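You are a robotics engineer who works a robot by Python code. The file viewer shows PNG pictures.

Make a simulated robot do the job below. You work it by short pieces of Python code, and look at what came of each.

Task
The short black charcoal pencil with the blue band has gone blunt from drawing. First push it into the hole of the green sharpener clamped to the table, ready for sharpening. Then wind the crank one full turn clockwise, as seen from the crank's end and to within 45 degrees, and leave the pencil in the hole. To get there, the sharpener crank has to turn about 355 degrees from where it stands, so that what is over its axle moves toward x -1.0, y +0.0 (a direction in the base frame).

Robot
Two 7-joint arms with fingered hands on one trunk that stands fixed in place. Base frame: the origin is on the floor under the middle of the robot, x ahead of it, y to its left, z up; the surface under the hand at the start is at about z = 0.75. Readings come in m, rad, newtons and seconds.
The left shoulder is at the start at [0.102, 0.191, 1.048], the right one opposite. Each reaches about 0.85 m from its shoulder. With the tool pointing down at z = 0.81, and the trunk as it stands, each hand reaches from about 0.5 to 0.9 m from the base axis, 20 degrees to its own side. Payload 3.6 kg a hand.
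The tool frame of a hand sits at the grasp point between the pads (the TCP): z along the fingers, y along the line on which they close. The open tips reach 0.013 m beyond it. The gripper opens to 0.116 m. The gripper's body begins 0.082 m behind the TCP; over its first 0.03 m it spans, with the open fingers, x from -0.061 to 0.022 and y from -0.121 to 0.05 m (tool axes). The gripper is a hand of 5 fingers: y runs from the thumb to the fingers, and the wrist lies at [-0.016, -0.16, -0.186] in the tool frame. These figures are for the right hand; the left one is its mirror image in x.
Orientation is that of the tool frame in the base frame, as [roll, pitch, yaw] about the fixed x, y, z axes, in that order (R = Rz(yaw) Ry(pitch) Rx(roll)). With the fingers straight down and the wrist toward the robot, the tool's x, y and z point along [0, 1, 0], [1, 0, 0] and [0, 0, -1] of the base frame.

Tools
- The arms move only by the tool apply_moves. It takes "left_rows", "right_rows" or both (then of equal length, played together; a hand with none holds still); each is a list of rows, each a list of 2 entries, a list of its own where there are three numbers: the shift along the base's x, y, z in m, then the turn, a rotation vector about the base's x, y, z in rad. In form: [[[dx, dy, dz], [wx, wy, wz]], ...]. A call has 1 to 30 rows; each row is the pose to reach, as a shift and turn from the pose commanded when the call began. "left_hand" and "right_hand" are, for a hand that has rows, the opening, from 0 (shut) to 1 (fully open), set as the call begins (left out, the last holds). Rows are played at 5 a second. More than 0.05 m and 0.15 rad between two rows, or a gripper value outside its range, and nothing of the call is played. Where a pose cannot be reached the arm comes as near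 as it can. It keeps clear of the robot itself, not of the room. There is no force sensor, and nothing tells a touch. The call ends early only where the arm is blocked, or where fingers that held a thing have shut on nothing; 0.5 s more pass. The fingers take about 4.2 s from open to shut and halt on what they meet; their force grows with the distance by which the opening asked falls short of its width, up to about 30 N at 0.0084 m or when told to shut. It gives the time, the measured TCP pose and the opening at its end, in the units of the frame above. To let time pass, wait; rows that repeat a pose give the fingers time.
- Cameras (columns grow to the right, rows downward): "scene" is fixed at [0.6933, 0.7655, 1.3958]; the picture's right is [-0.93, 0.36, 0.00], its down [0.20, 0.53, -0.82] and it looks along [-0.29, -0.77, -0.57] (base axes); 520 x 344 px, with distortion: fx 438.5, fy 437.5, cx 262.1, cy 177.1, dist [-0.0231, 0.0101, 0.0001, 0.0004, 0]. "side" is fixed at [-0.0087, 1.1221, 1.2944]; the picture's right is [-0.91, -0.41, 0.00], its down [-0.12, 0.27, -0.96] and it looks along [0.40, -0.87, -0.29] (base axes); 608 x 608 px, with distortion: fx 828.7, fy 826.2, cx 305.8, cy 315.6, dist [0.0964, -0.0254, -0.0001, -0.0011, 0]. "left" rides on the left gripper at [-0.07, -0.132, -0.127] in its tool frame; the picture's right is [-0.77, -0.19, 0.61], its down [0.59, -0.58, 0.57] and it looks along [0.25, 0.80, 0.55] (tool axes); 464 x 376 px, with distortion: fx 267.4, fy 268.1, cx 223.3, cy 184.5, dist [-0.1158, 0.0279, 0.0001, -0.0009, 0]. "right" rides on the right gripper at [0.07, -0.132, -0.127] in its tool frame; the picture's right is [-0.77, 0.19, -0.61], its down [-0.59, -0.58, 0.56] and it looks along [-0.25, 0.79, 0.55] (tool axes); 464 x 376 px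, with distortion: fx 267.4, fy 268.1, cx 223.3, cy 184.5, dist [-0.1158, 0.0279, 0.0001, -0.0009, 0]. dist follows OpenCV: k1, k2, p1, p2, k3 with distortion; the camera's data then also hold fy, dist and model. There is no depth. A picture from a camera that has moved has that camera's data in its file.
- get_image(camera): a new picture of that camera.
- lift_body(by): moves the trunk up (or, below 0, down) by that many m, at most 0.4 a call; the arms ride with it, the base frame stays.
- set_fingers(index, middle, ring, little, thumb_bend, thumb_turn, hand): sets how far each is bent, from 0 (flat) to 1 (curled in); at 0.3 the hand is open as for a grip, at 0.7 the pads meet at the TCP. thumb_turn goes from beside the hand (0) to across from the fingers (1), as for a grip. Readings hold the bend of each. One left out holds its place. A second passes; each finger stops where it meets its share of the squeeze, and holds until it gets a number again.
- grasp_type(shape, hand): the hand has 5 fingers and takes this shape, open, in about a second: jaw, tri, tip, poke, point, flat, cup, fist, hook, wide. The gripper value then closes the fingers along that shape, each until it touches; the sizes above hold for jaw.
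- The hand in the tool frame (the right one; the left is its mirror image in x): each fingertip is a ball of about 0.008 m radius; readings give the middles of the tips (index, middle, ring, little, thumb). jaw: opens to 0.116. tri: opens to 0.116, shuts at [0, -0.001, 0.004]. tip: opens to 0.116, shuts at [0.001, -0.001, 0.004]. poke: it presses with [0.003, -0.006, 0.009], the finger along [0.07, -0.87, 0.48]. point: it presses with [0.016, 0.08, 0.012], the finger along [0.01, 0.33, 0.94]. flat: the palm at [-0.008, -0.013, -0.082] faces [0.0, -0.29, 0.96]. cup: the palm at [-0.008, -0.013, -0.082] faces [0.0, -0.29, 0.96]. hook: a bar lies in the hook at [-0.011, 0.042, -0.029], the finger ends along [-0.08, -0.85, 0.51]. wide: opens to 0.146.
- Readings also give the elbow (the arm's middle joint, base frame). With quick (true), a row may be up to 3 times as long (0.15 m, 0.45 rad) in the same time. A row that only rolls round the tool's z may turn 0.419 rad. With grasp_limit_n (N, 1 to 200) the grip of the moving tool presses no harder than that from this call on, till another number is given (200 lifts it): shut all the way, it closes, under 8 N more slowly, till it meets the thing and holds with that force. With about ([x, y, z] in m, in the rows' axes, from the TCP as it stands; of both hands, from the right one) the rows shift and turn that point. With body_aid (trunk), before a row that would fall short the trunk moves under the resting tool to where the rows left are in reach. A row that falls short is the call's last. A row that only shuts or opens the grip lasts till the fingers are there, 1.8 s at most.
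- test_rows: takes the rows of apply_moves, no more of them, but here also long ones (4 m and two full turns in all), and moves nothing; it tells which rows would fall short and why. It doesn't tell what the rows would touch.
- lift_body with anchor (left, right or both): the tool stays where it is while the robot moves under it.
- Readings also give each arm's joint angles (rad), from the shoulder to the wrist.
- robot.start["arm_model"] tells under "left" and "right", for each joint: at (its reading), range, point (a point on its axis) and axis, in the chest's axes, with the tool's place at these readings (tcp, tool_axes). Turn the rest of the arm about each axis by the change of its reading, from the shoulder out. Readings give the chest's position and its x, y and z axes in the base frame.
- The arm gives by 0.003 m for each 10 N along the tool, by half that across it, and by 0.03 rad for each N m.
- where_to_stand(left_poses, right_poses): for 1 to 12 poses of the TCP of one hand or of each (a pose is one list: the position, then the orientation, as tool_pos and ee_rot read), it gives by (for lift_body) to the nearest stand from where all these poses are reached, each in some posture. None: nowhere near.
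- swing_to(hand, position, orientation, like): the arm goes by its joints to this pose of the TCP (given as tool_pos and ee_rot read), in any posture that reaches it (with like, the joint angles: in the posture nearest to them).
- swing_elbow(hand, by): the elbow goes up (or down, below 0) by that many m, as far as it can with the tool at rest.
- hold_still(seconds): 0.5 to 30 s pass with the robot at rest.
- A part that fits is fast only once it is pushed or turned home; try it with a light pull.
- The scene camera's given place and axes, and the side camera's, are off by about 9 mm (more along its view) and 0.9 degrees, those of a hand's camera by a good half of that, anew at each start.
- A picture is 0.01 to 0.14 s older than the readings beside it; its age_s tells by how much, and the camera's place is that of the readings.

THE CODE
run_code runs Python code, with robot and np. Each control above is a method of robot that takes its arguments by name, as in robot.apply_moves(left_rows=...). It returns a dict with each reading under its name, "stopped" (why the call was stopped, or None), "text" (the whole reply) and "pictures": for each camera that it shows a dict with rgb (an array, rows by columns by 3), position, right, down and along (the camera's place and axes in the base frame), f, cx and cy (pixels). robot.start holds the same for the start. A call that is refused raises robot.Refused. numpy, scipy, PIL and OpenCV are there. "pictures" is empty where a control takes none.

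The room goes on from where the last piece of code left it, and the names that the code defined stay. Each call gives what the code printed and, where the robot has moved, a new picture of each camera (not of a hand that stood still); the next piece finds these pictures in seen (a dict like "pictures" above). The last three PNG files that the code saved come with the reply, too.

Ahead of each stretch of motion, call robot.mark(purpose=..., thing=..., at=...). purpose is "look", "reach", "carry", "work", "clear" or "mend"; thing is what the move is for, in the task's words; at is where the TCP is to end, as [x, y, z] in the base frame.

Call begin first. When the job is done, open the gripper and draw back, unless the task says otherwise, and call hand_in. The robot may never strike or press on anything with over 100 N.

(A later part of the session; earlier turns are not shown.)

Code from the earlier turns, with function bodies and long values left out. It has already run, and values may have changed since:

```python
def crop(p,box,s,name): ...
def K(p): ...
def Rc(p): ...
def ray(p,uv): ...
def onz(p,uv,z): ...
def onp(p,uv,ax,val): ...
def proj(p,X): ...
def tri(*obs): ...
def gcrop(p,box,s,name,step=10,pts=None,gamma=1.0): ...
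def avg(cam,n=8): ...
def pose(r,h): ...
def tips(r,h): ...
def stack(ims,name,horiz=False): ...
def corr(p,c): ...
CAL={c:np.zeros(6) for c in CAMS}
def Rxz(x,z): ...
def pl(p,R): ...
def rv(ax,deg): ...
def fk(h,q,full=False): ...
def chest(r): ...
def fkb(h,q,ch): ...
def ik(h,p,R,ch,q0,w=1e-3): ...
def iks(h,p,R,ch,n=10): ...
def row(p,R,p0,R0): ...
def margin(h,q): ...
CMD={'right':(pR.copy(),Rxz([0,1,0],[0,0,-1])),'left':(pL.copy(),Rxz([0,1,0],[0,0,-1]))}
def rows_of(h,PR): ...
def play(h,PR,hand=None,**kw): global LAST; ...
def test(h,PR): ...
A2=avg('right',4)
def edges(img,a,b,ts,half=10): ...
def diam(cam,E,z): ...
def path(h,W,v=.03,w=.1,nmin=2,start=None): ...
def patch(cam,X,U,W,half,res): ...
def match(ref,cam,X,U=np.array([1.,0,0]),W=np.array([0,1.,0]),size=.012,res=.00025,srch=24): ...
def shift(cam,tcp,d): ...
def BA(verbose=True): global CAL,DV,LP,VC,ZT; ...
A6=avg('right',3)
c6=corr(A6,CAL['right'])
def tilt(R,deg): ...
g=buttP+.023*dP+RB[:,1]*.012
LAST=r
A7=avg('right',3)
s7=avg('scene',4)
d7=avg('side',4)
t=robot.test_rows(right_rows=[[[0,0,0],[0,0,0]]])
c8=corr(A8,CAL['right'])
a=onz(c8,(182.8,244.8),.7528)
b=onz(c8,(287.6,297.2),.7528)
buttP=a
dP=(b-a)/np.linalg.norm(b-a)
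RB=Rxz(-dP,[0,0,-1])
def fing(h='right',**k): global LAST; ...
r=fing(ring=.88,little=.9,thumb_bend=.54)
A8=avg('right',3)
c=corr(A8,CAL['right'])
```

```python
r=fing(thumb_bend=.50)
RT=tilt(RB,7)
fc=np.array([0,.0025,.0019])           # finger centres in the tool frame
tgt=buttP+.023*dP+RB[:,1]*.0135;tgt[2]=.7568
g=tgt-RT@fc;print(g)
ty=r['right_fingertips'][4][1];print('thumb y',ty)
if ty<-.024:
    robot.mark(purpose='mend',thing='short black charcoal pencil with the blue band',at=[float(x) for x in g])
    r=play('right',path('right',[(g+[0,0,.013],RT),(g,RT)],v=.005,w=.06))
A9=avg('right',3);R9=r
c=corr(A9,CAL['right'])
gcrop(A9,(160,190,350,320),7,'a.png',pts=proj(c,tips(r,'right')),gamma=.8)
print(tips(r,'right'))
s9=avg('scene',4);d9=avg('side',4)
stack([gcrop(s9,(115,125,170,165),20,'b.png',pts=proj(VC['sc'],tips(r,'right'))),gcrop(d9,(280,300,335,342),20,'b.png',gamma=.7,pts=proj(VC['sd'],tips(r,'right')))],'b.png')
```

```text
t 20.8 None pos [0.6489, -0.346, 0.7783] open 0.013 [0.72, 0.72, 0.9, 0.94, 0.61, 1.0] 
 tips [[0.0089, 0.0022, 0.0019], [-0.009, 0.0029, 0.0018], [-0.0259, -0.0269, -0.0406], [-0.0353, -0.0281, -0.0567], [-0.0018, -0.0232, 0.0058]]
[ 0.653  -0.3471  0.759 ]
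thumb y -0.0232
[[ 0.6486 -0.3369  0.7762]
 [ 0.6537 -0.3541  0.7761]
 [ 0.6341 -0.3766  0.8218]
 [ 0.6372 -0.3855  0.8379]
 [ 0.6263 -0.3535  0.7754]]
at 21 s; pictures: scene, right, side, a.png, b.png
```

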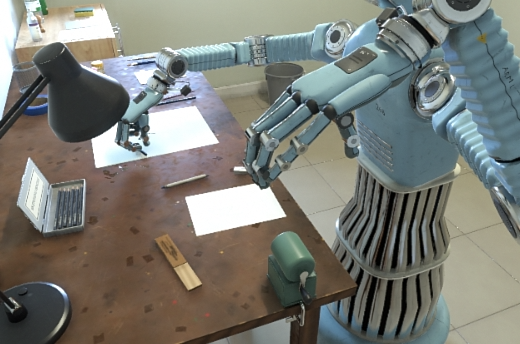

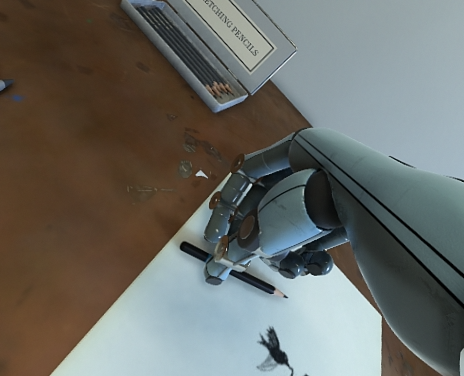

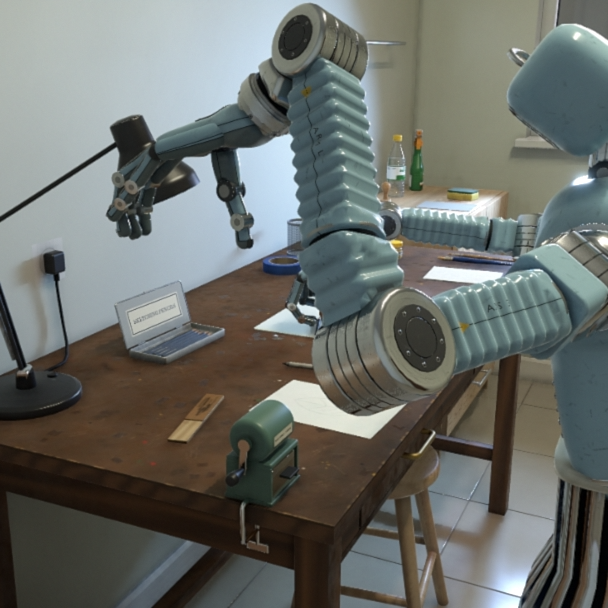

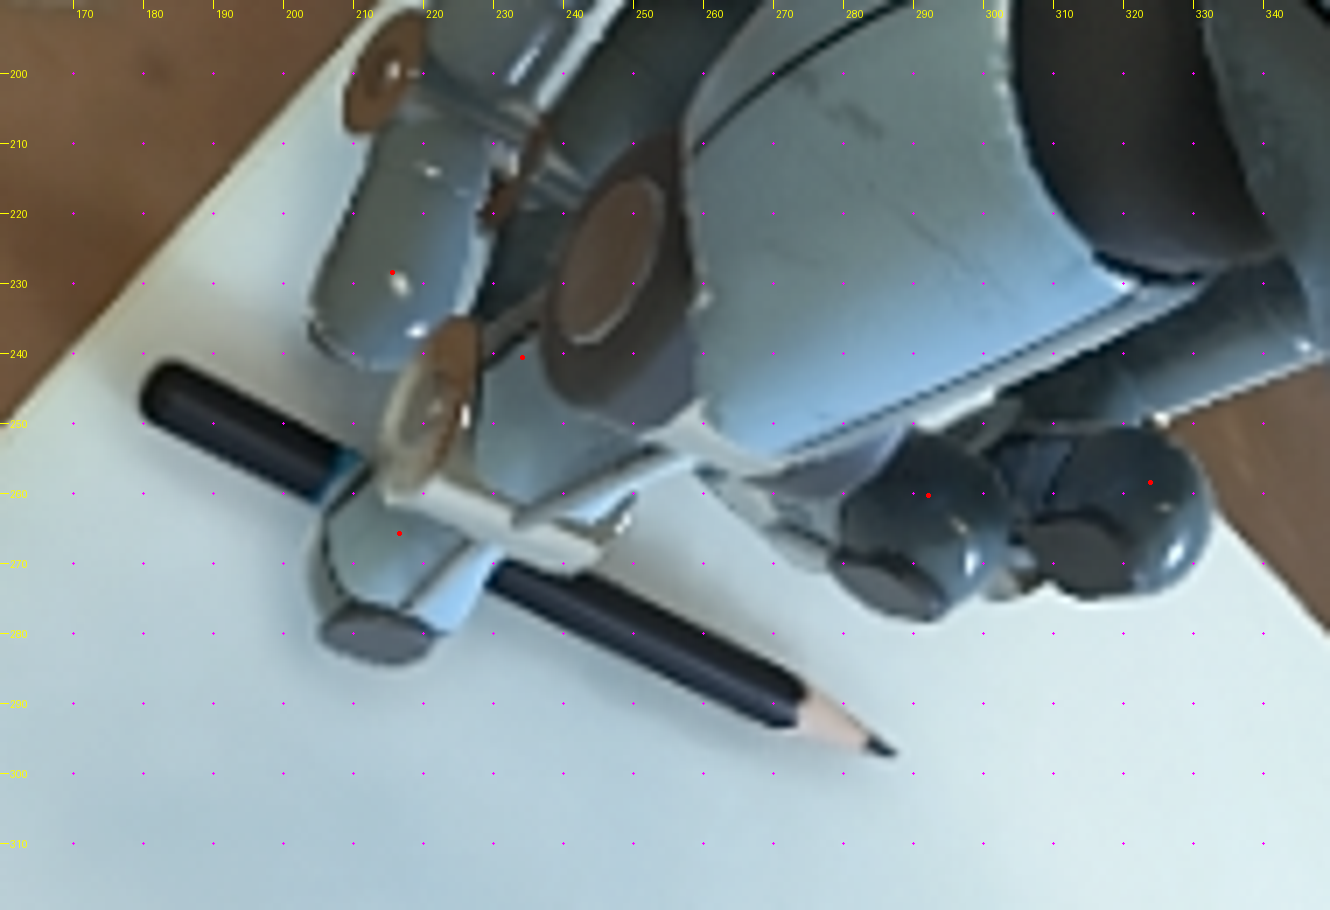

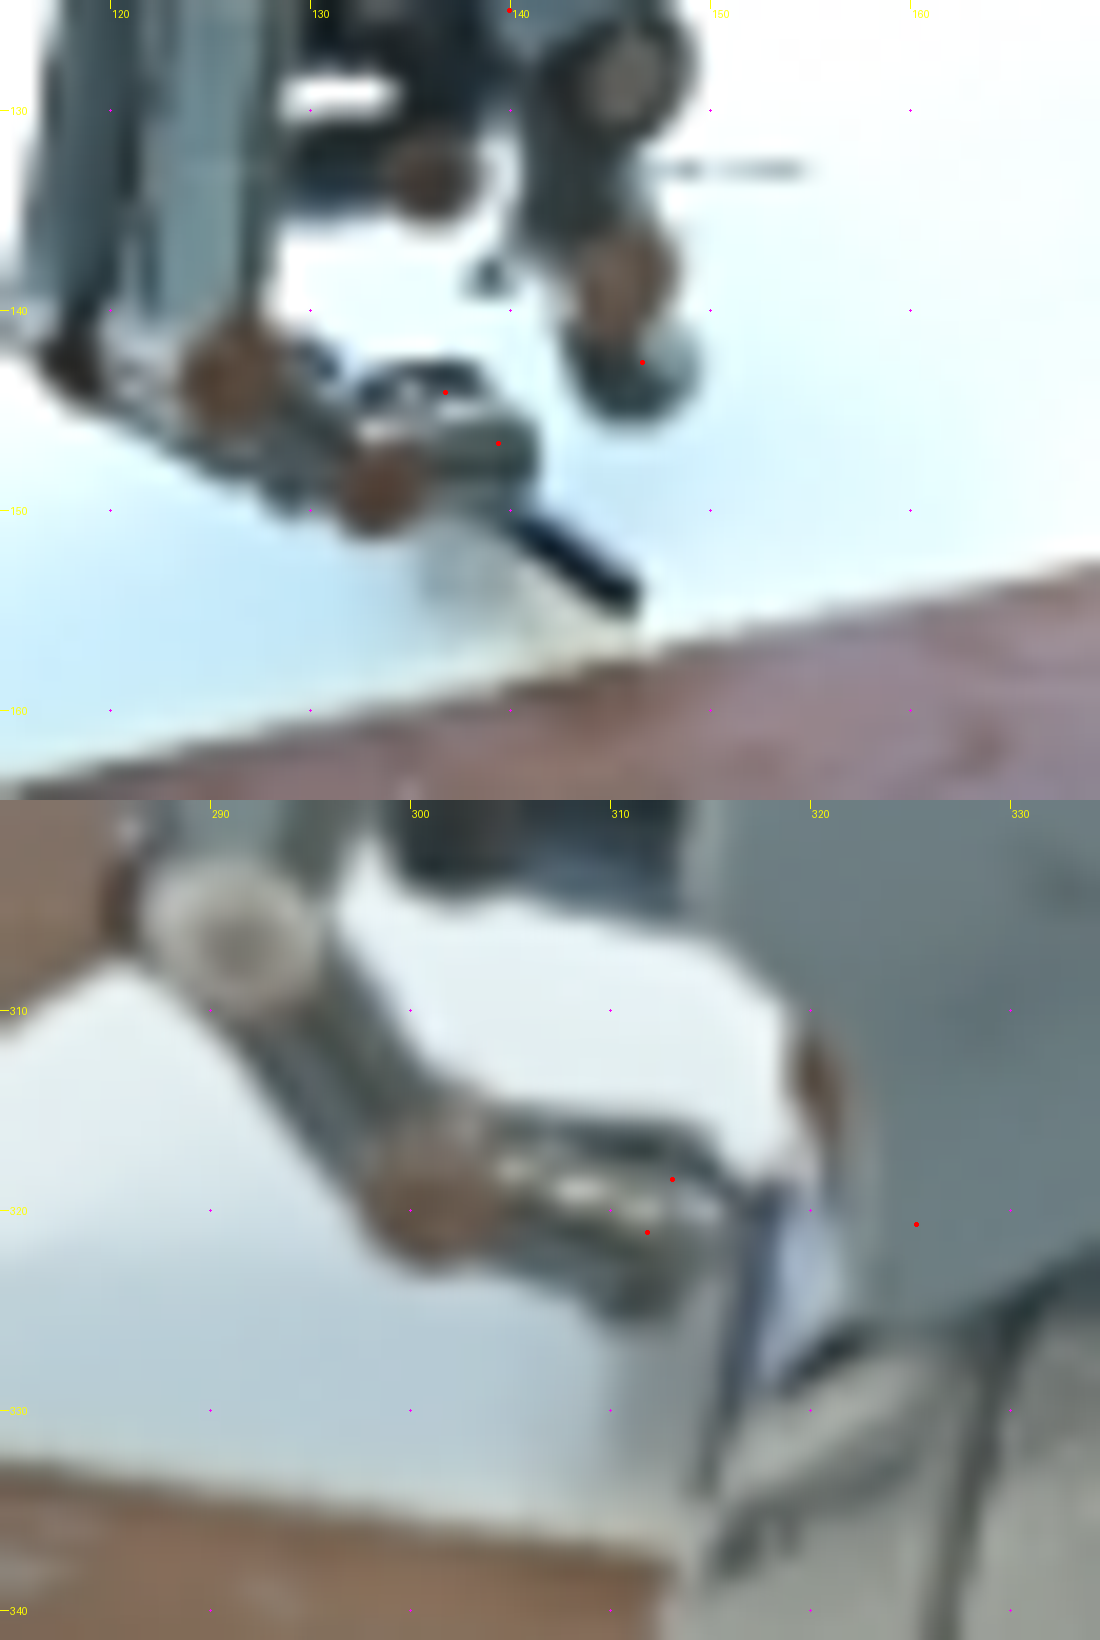

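```python
robot.mark(purpose='mend',thing='short black charcoal pencil with the blue band',at=[float(x) for x in g])
r=play('right',path('right',[(g+[0,0,.013],RT),(g,RT)],v=.005,w=.06))
def look(r):
    A=avg('right',3);c=corr(A,CAL['right'])
    gcrop(A,(160,190,350,330),7,'a.png',pts=proj(c,tips(r,'right')),gamma=.8)
    print(tips(r,'right'))
    s=avg('scene',3);d=avg('side',3)
    stack([gcrop(s,(115,125,170,165),14,'b.png',pts=proj(VC['sc'],tips(r,'right'))),gcrop(d,(280,300,335,340),14,'b.png',gamma=.7,pts=proj(VC['sd'],tips(r,'right')))],'b.png',True)
    return A,s,d
R9=r;A9,s9,d9=look(r)
```

```text
t 22.5 pos [ 0.654  -0.3471  0.762 ] err mm [ 1. -0.  3.] rot err [ 0.0021  0.0002 -0.0033] open 0.0152
 q [0.745, 1.168, -0.382, 1.435, 1.332, -0.946, -0.152] elbow [0.2463, -0.453, 0.9514] chest [0.0662, 0.0001, 1.0495] 
 tips [[0.0089, 0.0022, 0.0019], [-0.009, 0.0029, 0.0018], [-0.0262, -0.0269, -0.0356], [-0.0324, -0.0246, -0.0521], [-0.0028, -0.0252, 0.0064]] [0.72, 0.72, 0.89, 0.92, 0.62, 1.0]
[[ 0.6527 -0.3381  0.7599]
 [ 0.6597 -0.3546  0.7598]
 [ 0.6424 -0.3796  0.8005]
 [ 0.6486 -0.3839  0.8166]
 [ 0.6309 -0.3589  0.7587]]
at 23 s; pictures: scene, right, side, a.png, b.png
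```

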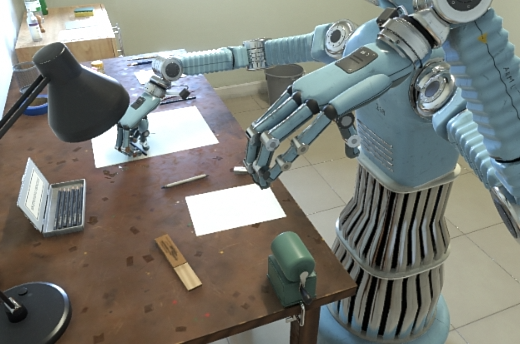

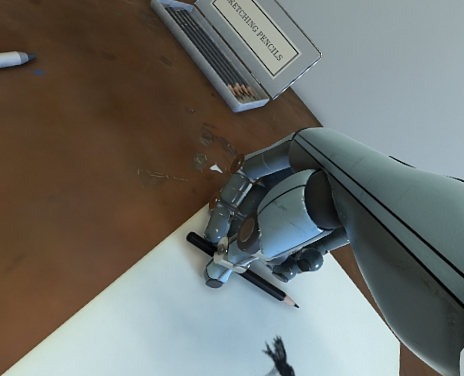

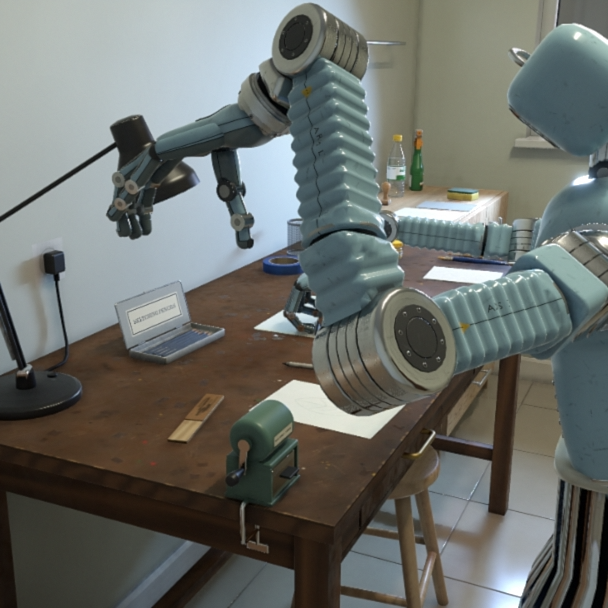

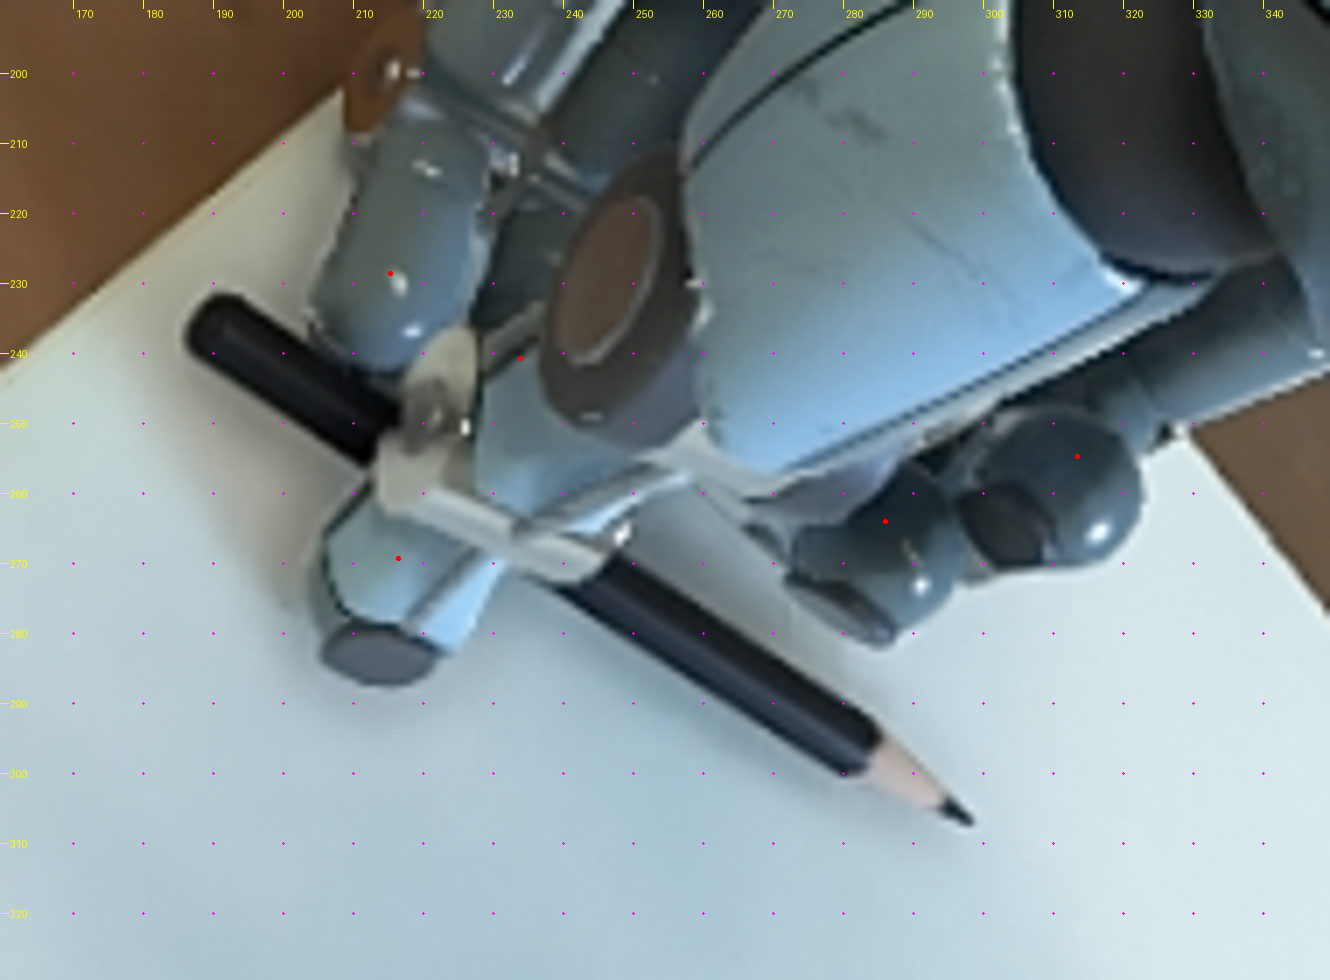

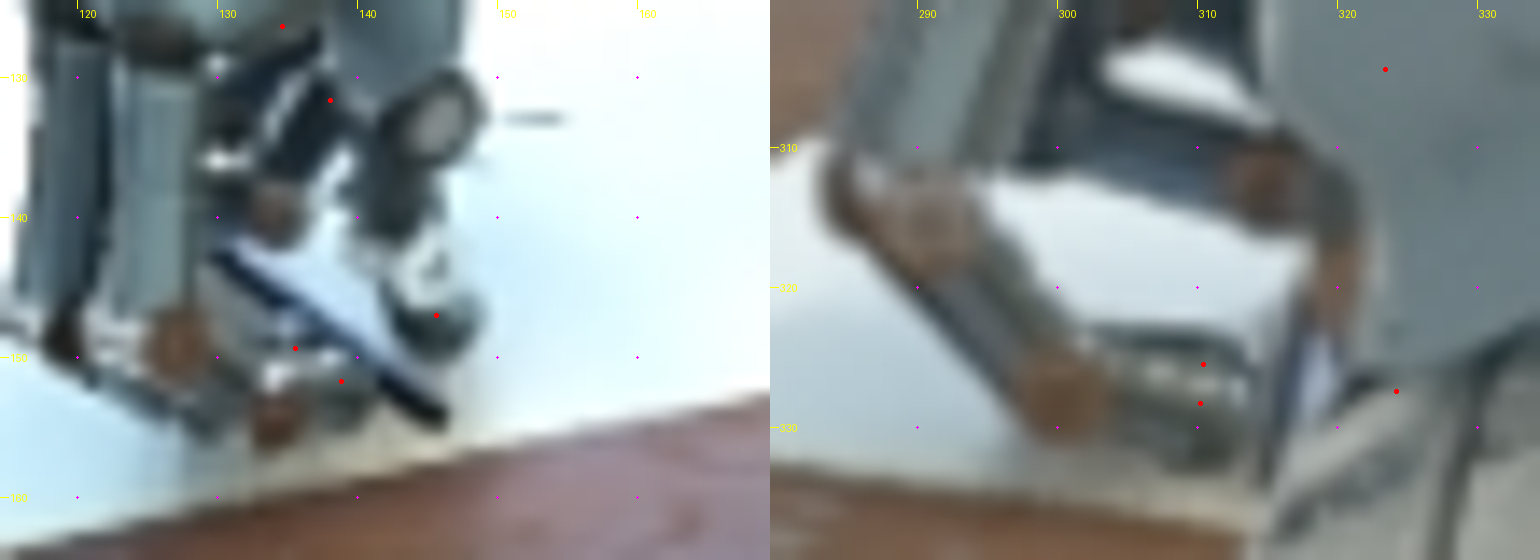

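```python
th=np.array([0,-.025,.006])
p0,R0=CMD['right'];RT=tilt(RB,9.5);g=p0+R0@th-RT@th+[0,0,.0007]
r=play('right',[(g,RT)],grasp_limit_n=6)
r=fing(thumb_bend=.64)
R10=r;A10,s10,d10=look(r)
```

```text
t 23.2 pos [ 0.6546 -0.346   0.7597] err mm [1.5 1.1 1.1] rot err [-0.     -0.0056 -0.0033] open 0.0152
 q [0.784, 1.161, -0.405, 1.412, 1.323, -0.99, -0.148] elbow [0.2522, -0.4504, 0.954] chest [0.0663, -0.0001, 1.0494] 
 tips [[0.0089, 0.0022, 0.0019], [-0.0096, 0.0027, 0.0007], [-0.0262, -0.0285, -0.0342], [-0.0305, -0.0248, -0.0497], [-0.0028, -0.0252, 0.0064]] [0.72, 0.72, 0.88, 0.91, 0.62, 1.0]
t 24.0 None pos [0.6546, -0.3459, 0.7596] open 0.0156 [0.72, 0.72, 0.88, 0.91, 0.62, 1.0] 
 tips [[0.0089, 0.0022, 0.0019], [-0.0096, 0.0027, 0.0007], [-0.0256, -0.0286, -0.0332], [-0.0286, -0.0246, -0.0482], [-0.0029, -0.026, 0.0062]]
[[ 0.6532 -0.3369  0.7574]
 [ 0.6604 -0.354   0.7585]
 [ 0.6422 -0.3779  0.797 ]
 [ 0.6491 -0.3784  0.8112]
 [ 0.6307 -0.3581  0.7576]]
at 24 s; pictures: scene, side, a.png, b.png
```

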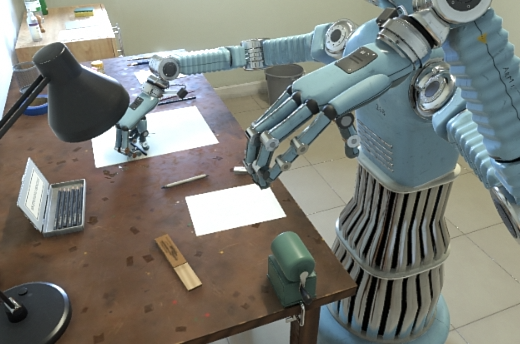

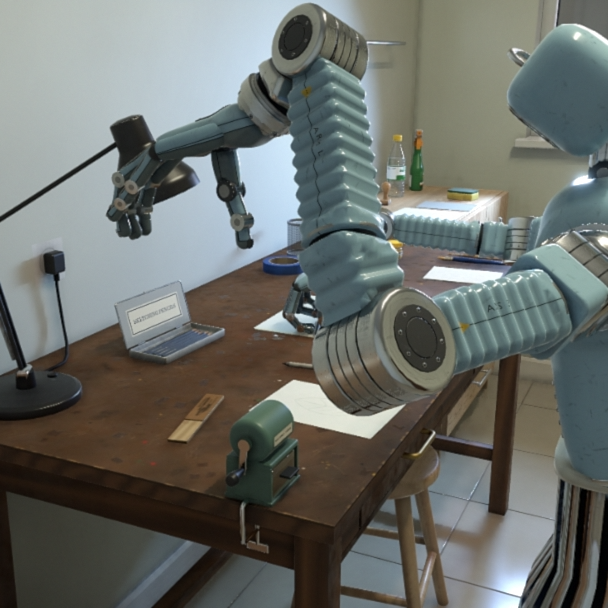

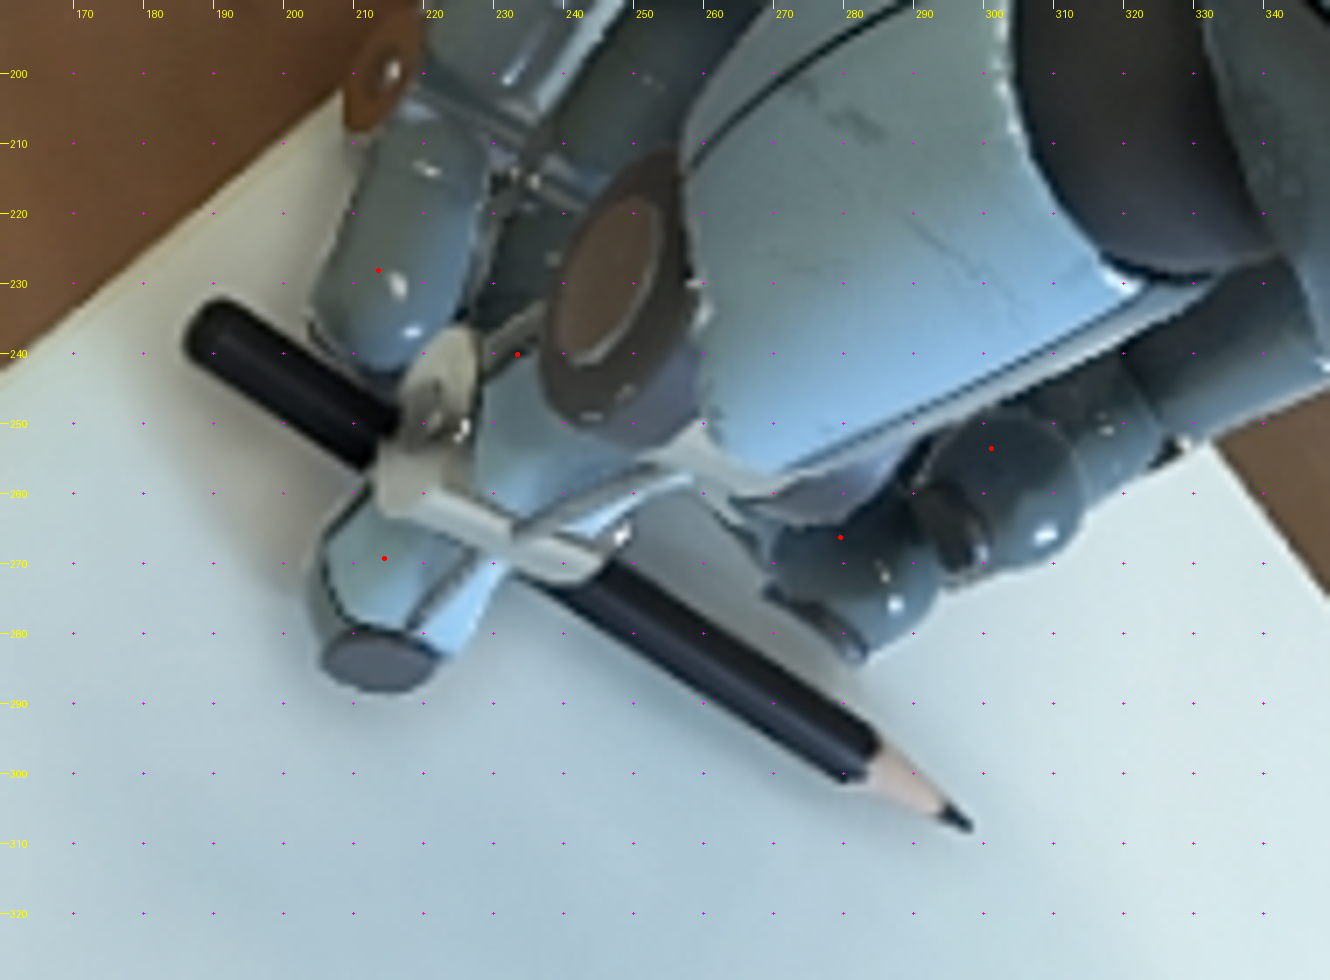

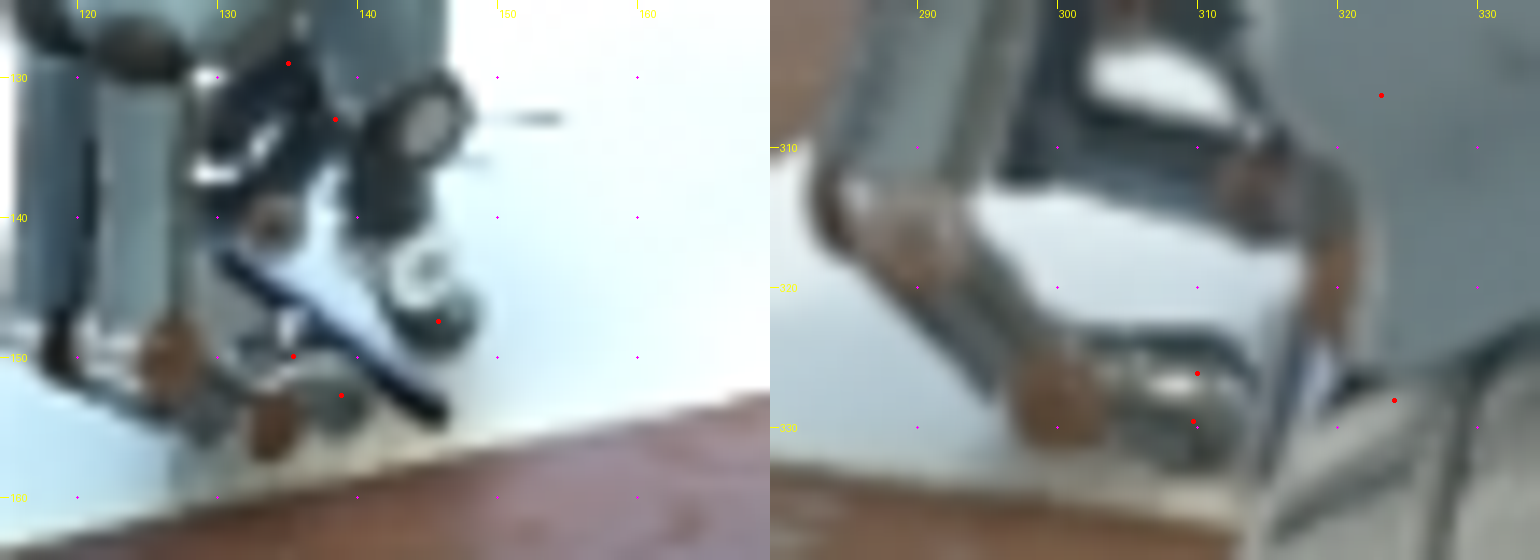

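```python
r=play('right',[(CMD['right'][0]+[0,0,.0008],RT)],grasp_limit_n=8)
r=fing(thumb_bend=.64)
R11=r;A11,s11,d11=look(r)
```

```text
t 24.3 pos [ 0.6546 -0.3459  0.7596] err mm [1.5 1.2 0.2] rot err [ 0.0003 -0.0065 -0.0033] open 0.0156
 q [0.782, 1.161, -0.405, 1.414, 1.321, -0.988, -0.148] elbow [0.2522, -0.4504, 0.954] chest [0.0664, 0.0, 1.0494] 
 tips [[0.0089, 0.0022, 0.0019], [-0.0096, 0.0027, 0.0007], [-0.0256, -0.0286, -0.0332], [-0.0286, -0.0246, -0.0482], [-0.0029, -0.026, 0.0062]] [0.72, 0.72, 0.88, 0.91, 0.62, 1.0]
t 25.2 None pos [0.6546, -0.3459, 0.7596] open 0.0175 [0.72, 0.72, 0.88, 0.91, 0.62, 1.0] 
 tips [[0.0089, 0.0022, 0.0019], [-0.0096, 0.0027, 0.0007], [-0.0256, -0.0286, -0.0332], [-0.0286, -0.0246, -0.0482], [-0.0029, -0.0275, 0.0055]]
[[ 0.6532 -0.3369  0.7574]
 [ 0.6604 -0.354   0.7585]
 [ 0.6422 -0.3779  0.797 ]
 [ 0.6491 -0.3784  0.8112]
 [ 0.6294 -0.3585  0.7585]]
at 25 s; pictures: scene, side, a.png, b.png
```

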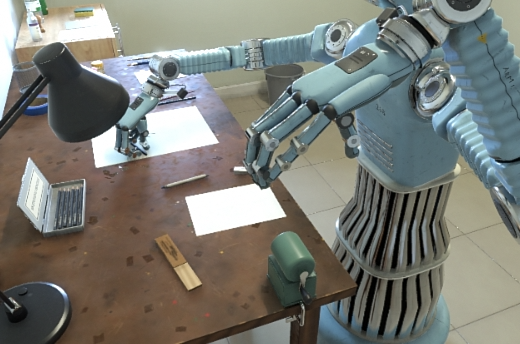

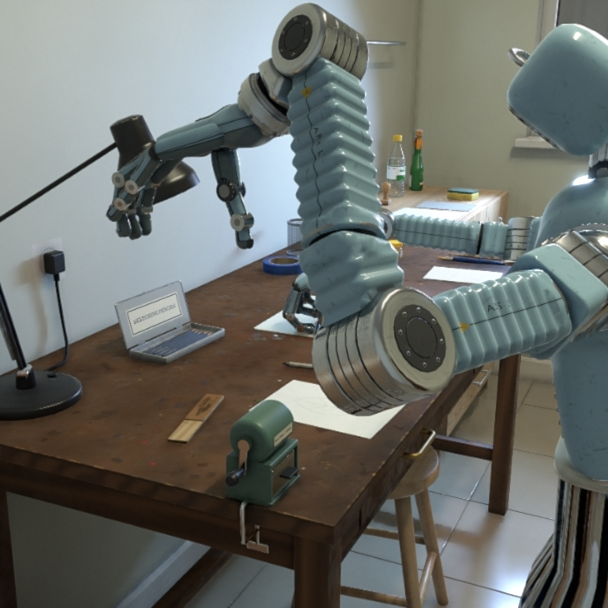

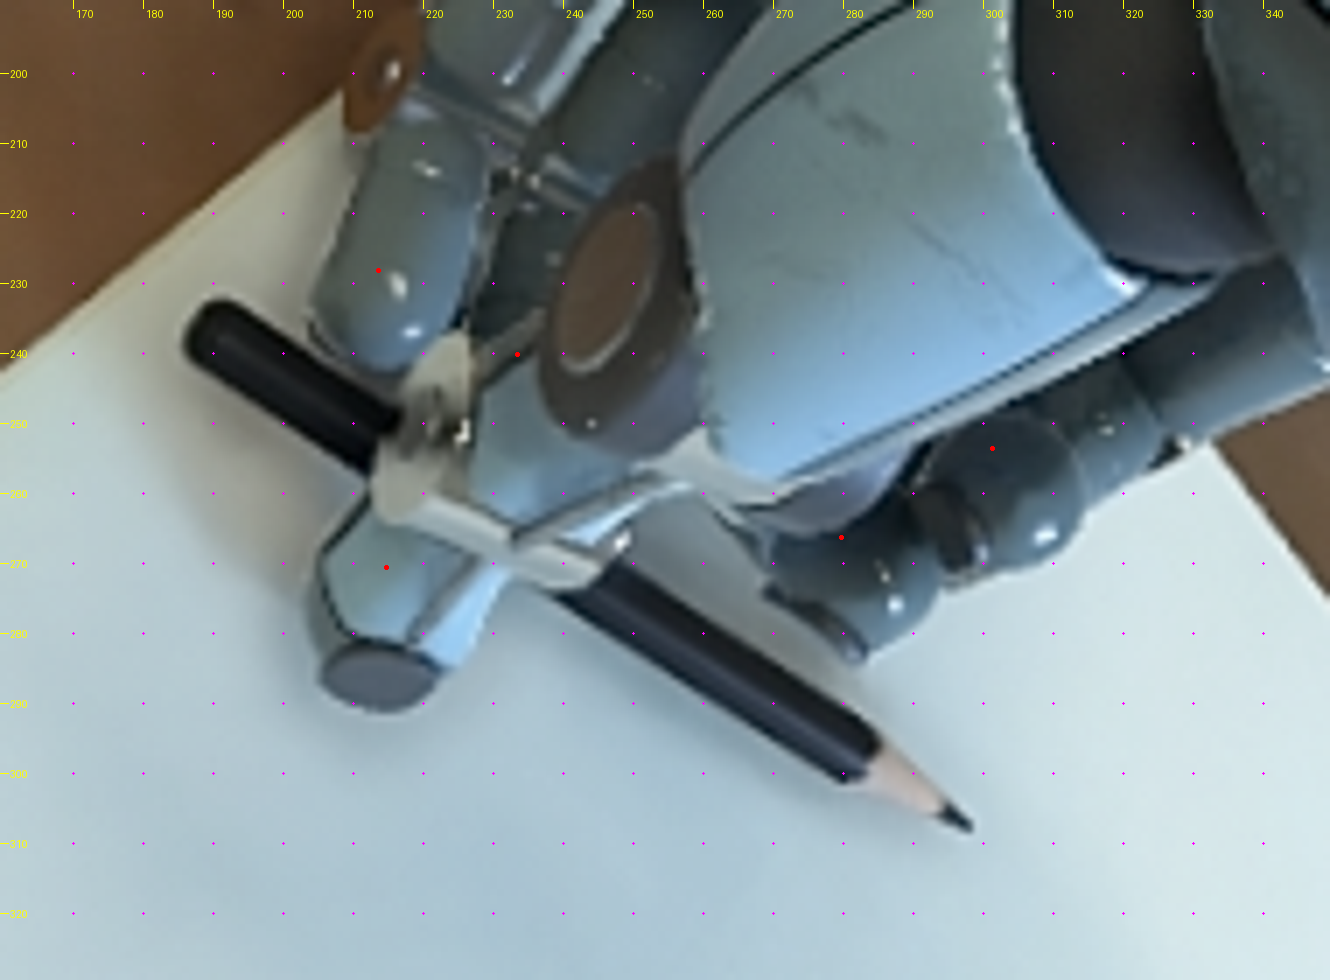

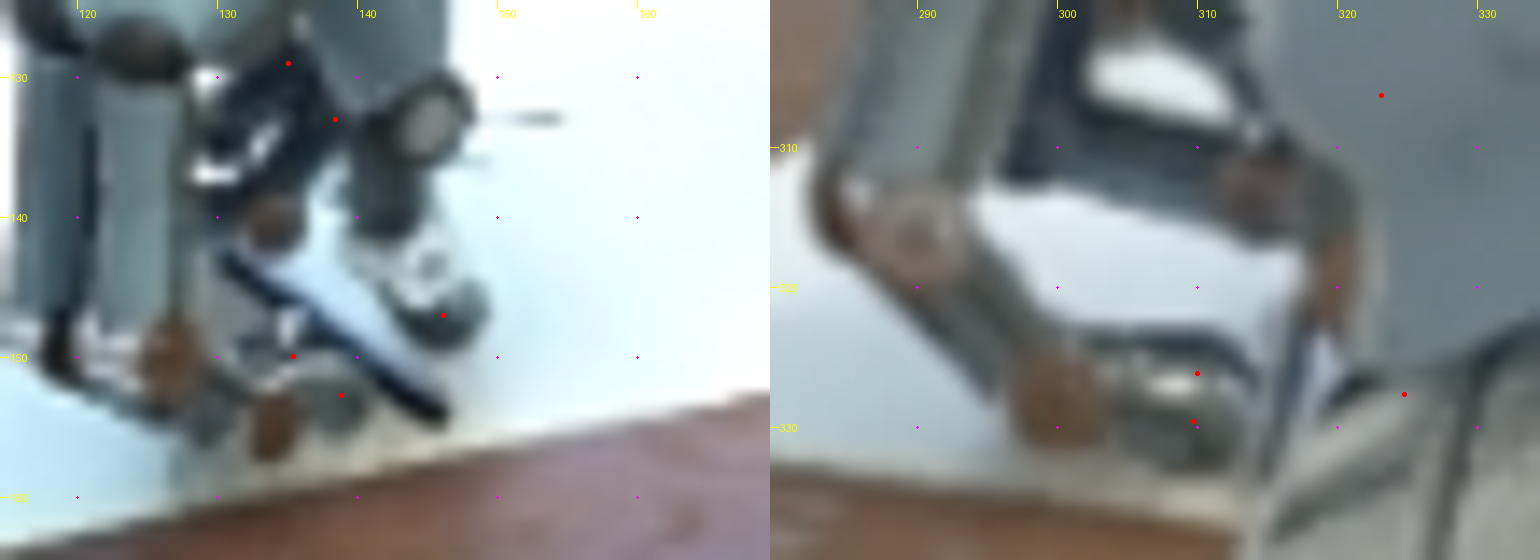

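```python
r=fing(thumb_bend=.72,thumb_turn=1)
print(r['text'])
R12=r;A12,s12,d12=look(r)
```

```text
t 26.5 None pos [0.6531, -0.3485, 0.7615] open 0.0108 [0.72, 0.72, 0.88, 0.91, 0.7, 1.0] 
 tips [[0.0089, 0.0022, 0.0019], [-0.0089, 0.0024, 0.002], [-0.0256, -0.0286, -0.0332], [-0.0286, -0.0246, -0.0482], [-0.0017, -0.0211, 0.0055]]
t: 26.5
left_tool_pos: [0.4847, 0.3518, 1.1031]
left_ee_rot: [3.141, 0.002, 1.572]
left_opening: 0.116
left_shape: jaw
left_bend: [0.3, 0.3, 0.3, 0.3, 0.3, 0.98]
left_fingertips: [[-0.0094, 0.0666, 0.005], [0.0097, 0.0662, 0.0049], [0.0278, 0.0659, -0.0006], [0.044, 0.0658, -0.0197], [-0.0002, -0.0664, 0.0034]]
left_joint angles: [0.838, 1.436, 0.447, 1.998, 1.393, -1.859, 0.534]
left_elbow: [0.2117, 0.4853, 1.0514]
right_tool_pos: [0.6531, -0.3485, 0.7615]
right_ee_rot: [-2.979, 0.001, 1.93]
right_opening: 0.0108
right_shape: fingers
right_bend: [0.72, 0.72, 0.88, 0.91, 0.7, 1.0]
right_fingertips: [[0.0089, 0.0022, 0.0019], [-0.0089, 0.0024, 0.002], [-0.0256, -0.0286, -0.0332], [-0.0286, -0.0246, -0.0482], [-0.0017, -0.0211, 0.0055]]
right_joint angles: [0.784, 1.162, -0.405, 1.412, 1.323, -0.991, -0.148]
right_elbow: [0.2522, -0.4504, 0.954]
trunk travel left (down, up): [-0.242, 0.52]
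chest position: [0.0668, -0.0006, 1.0501]
chest axes: [[0.9751, -0.0005, -0.2219], [0.0005, 1.0, -0.0002], [0.2219, 0.0001, 0.9751]]
[[ 0.6517 -0.3395  0.7593]
 [ 0.6581 -0.3561  0.7591]
 [ 0.6407 -0.3805  0.7989]
 [ 0.6477 -0.381   0.8131]
 [ 0.6334 -0.3577  0.7595]]
at 26 s; pictures: scene, right, side, a.png, b.png
```

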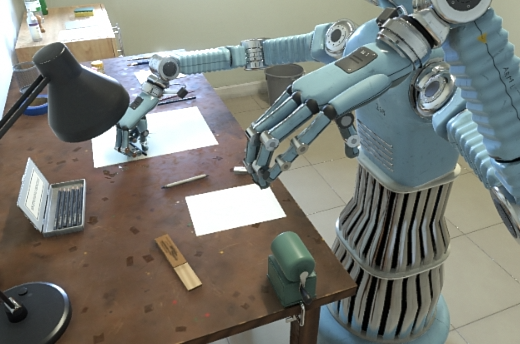

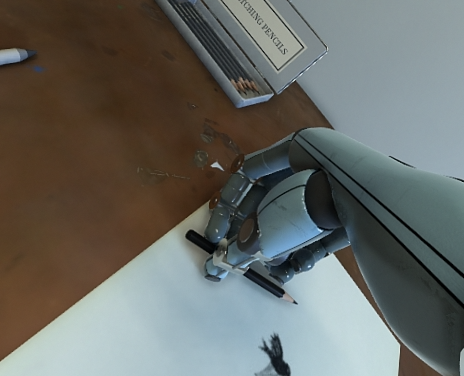

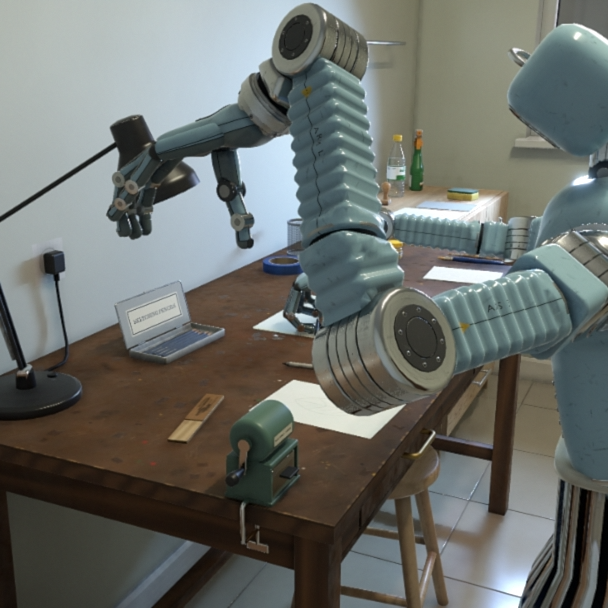

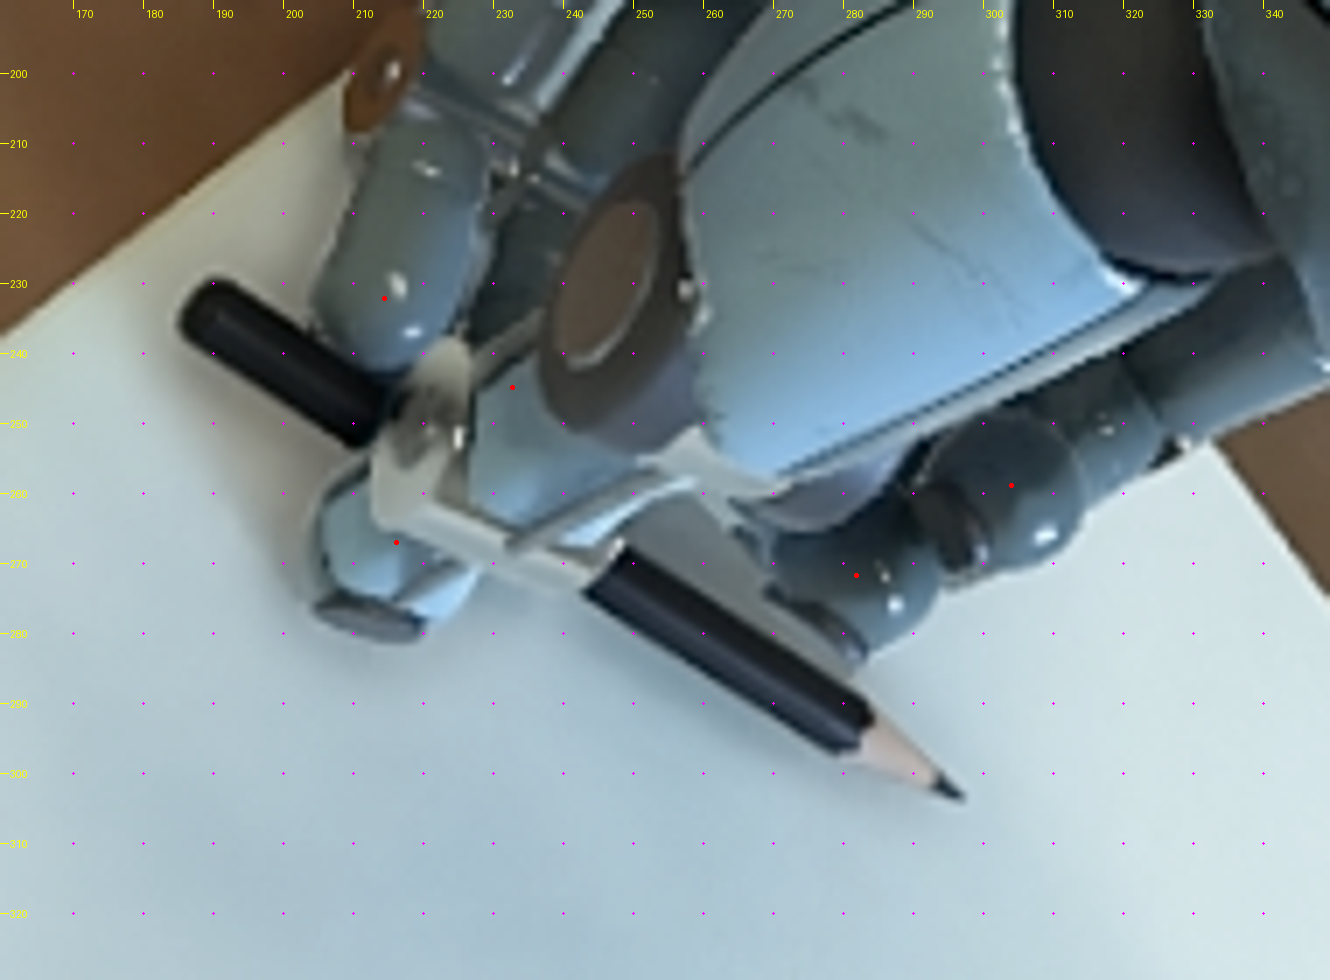

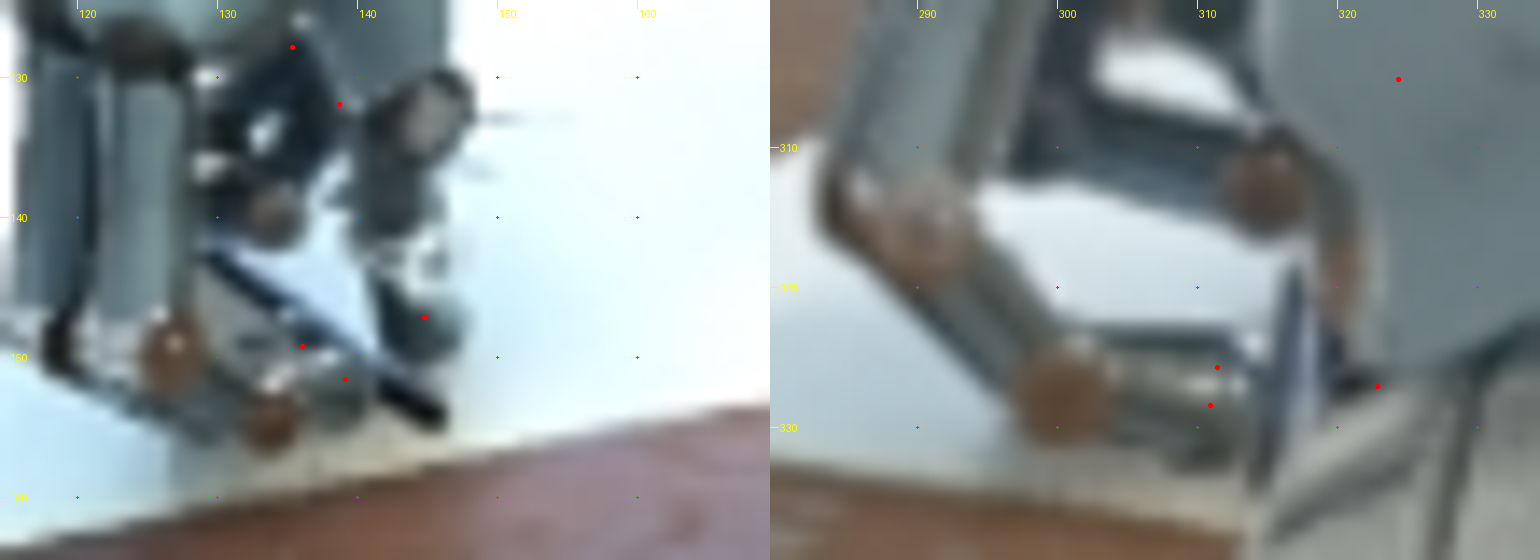

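```python
r=play('right',[(CMD['right'][0]+[0,-.001,-.0014],RT)])
r=fing(thumb_bend=.78,thumb_turn=1)
R13=r;A13,s13,d13=look(r)
```

```text
t 27.2 pos [ 0.6534 -0.3486  0.7614] err mm [ 0.3 -0.5  3.4] rot err [-0.     -0.0056 -0.0063] open 0.0079
 q [0.785, 1.161, -0.405, 1.408, 1.323, -0.991, -0.15] elbow [0.2522, -0.4504, 0.954] chest [0.0665, -0.0004, 1.0502] 
 tips [[0.0089, 0.0022, 0.0019], [-0.0089, 0.0024, 0.002], [-0.0256, -0.0286, -0.0332], [-0.0286, -0.0246, -0.0482], [-0.002, -0.0175, 0.0055]] [0.72, 0.72, 0.88, 0.91, 0.7, 1.0]
t 28.5 None pos [0.6535, -0.3478, 0.7608] open 0.0064 [0.72, 0.72, 0.88, 0.9, 0.62, 1.0] 
 tips [[0.0081, 0.0039, 0.0022], [-0.0103, 0.0037, 0.0016], [-0.0256, -0.0286, -0.0332], [-0.0303, -0.025, -0.0486], [-0.0008, -0.0152, 0.0047]]
[[ 0.6539 -0.339   0.758 ]
 [ 0.6603 -0.3562  0.7587]
 [ 0.641  -0.3798  0.7982]
 [ 0.6483 -0.3821  0.8128]
 [ 0.639  -0.3541  0.7586]]
at 28 s; pictures: scene, right, side, a.png, b.png
```

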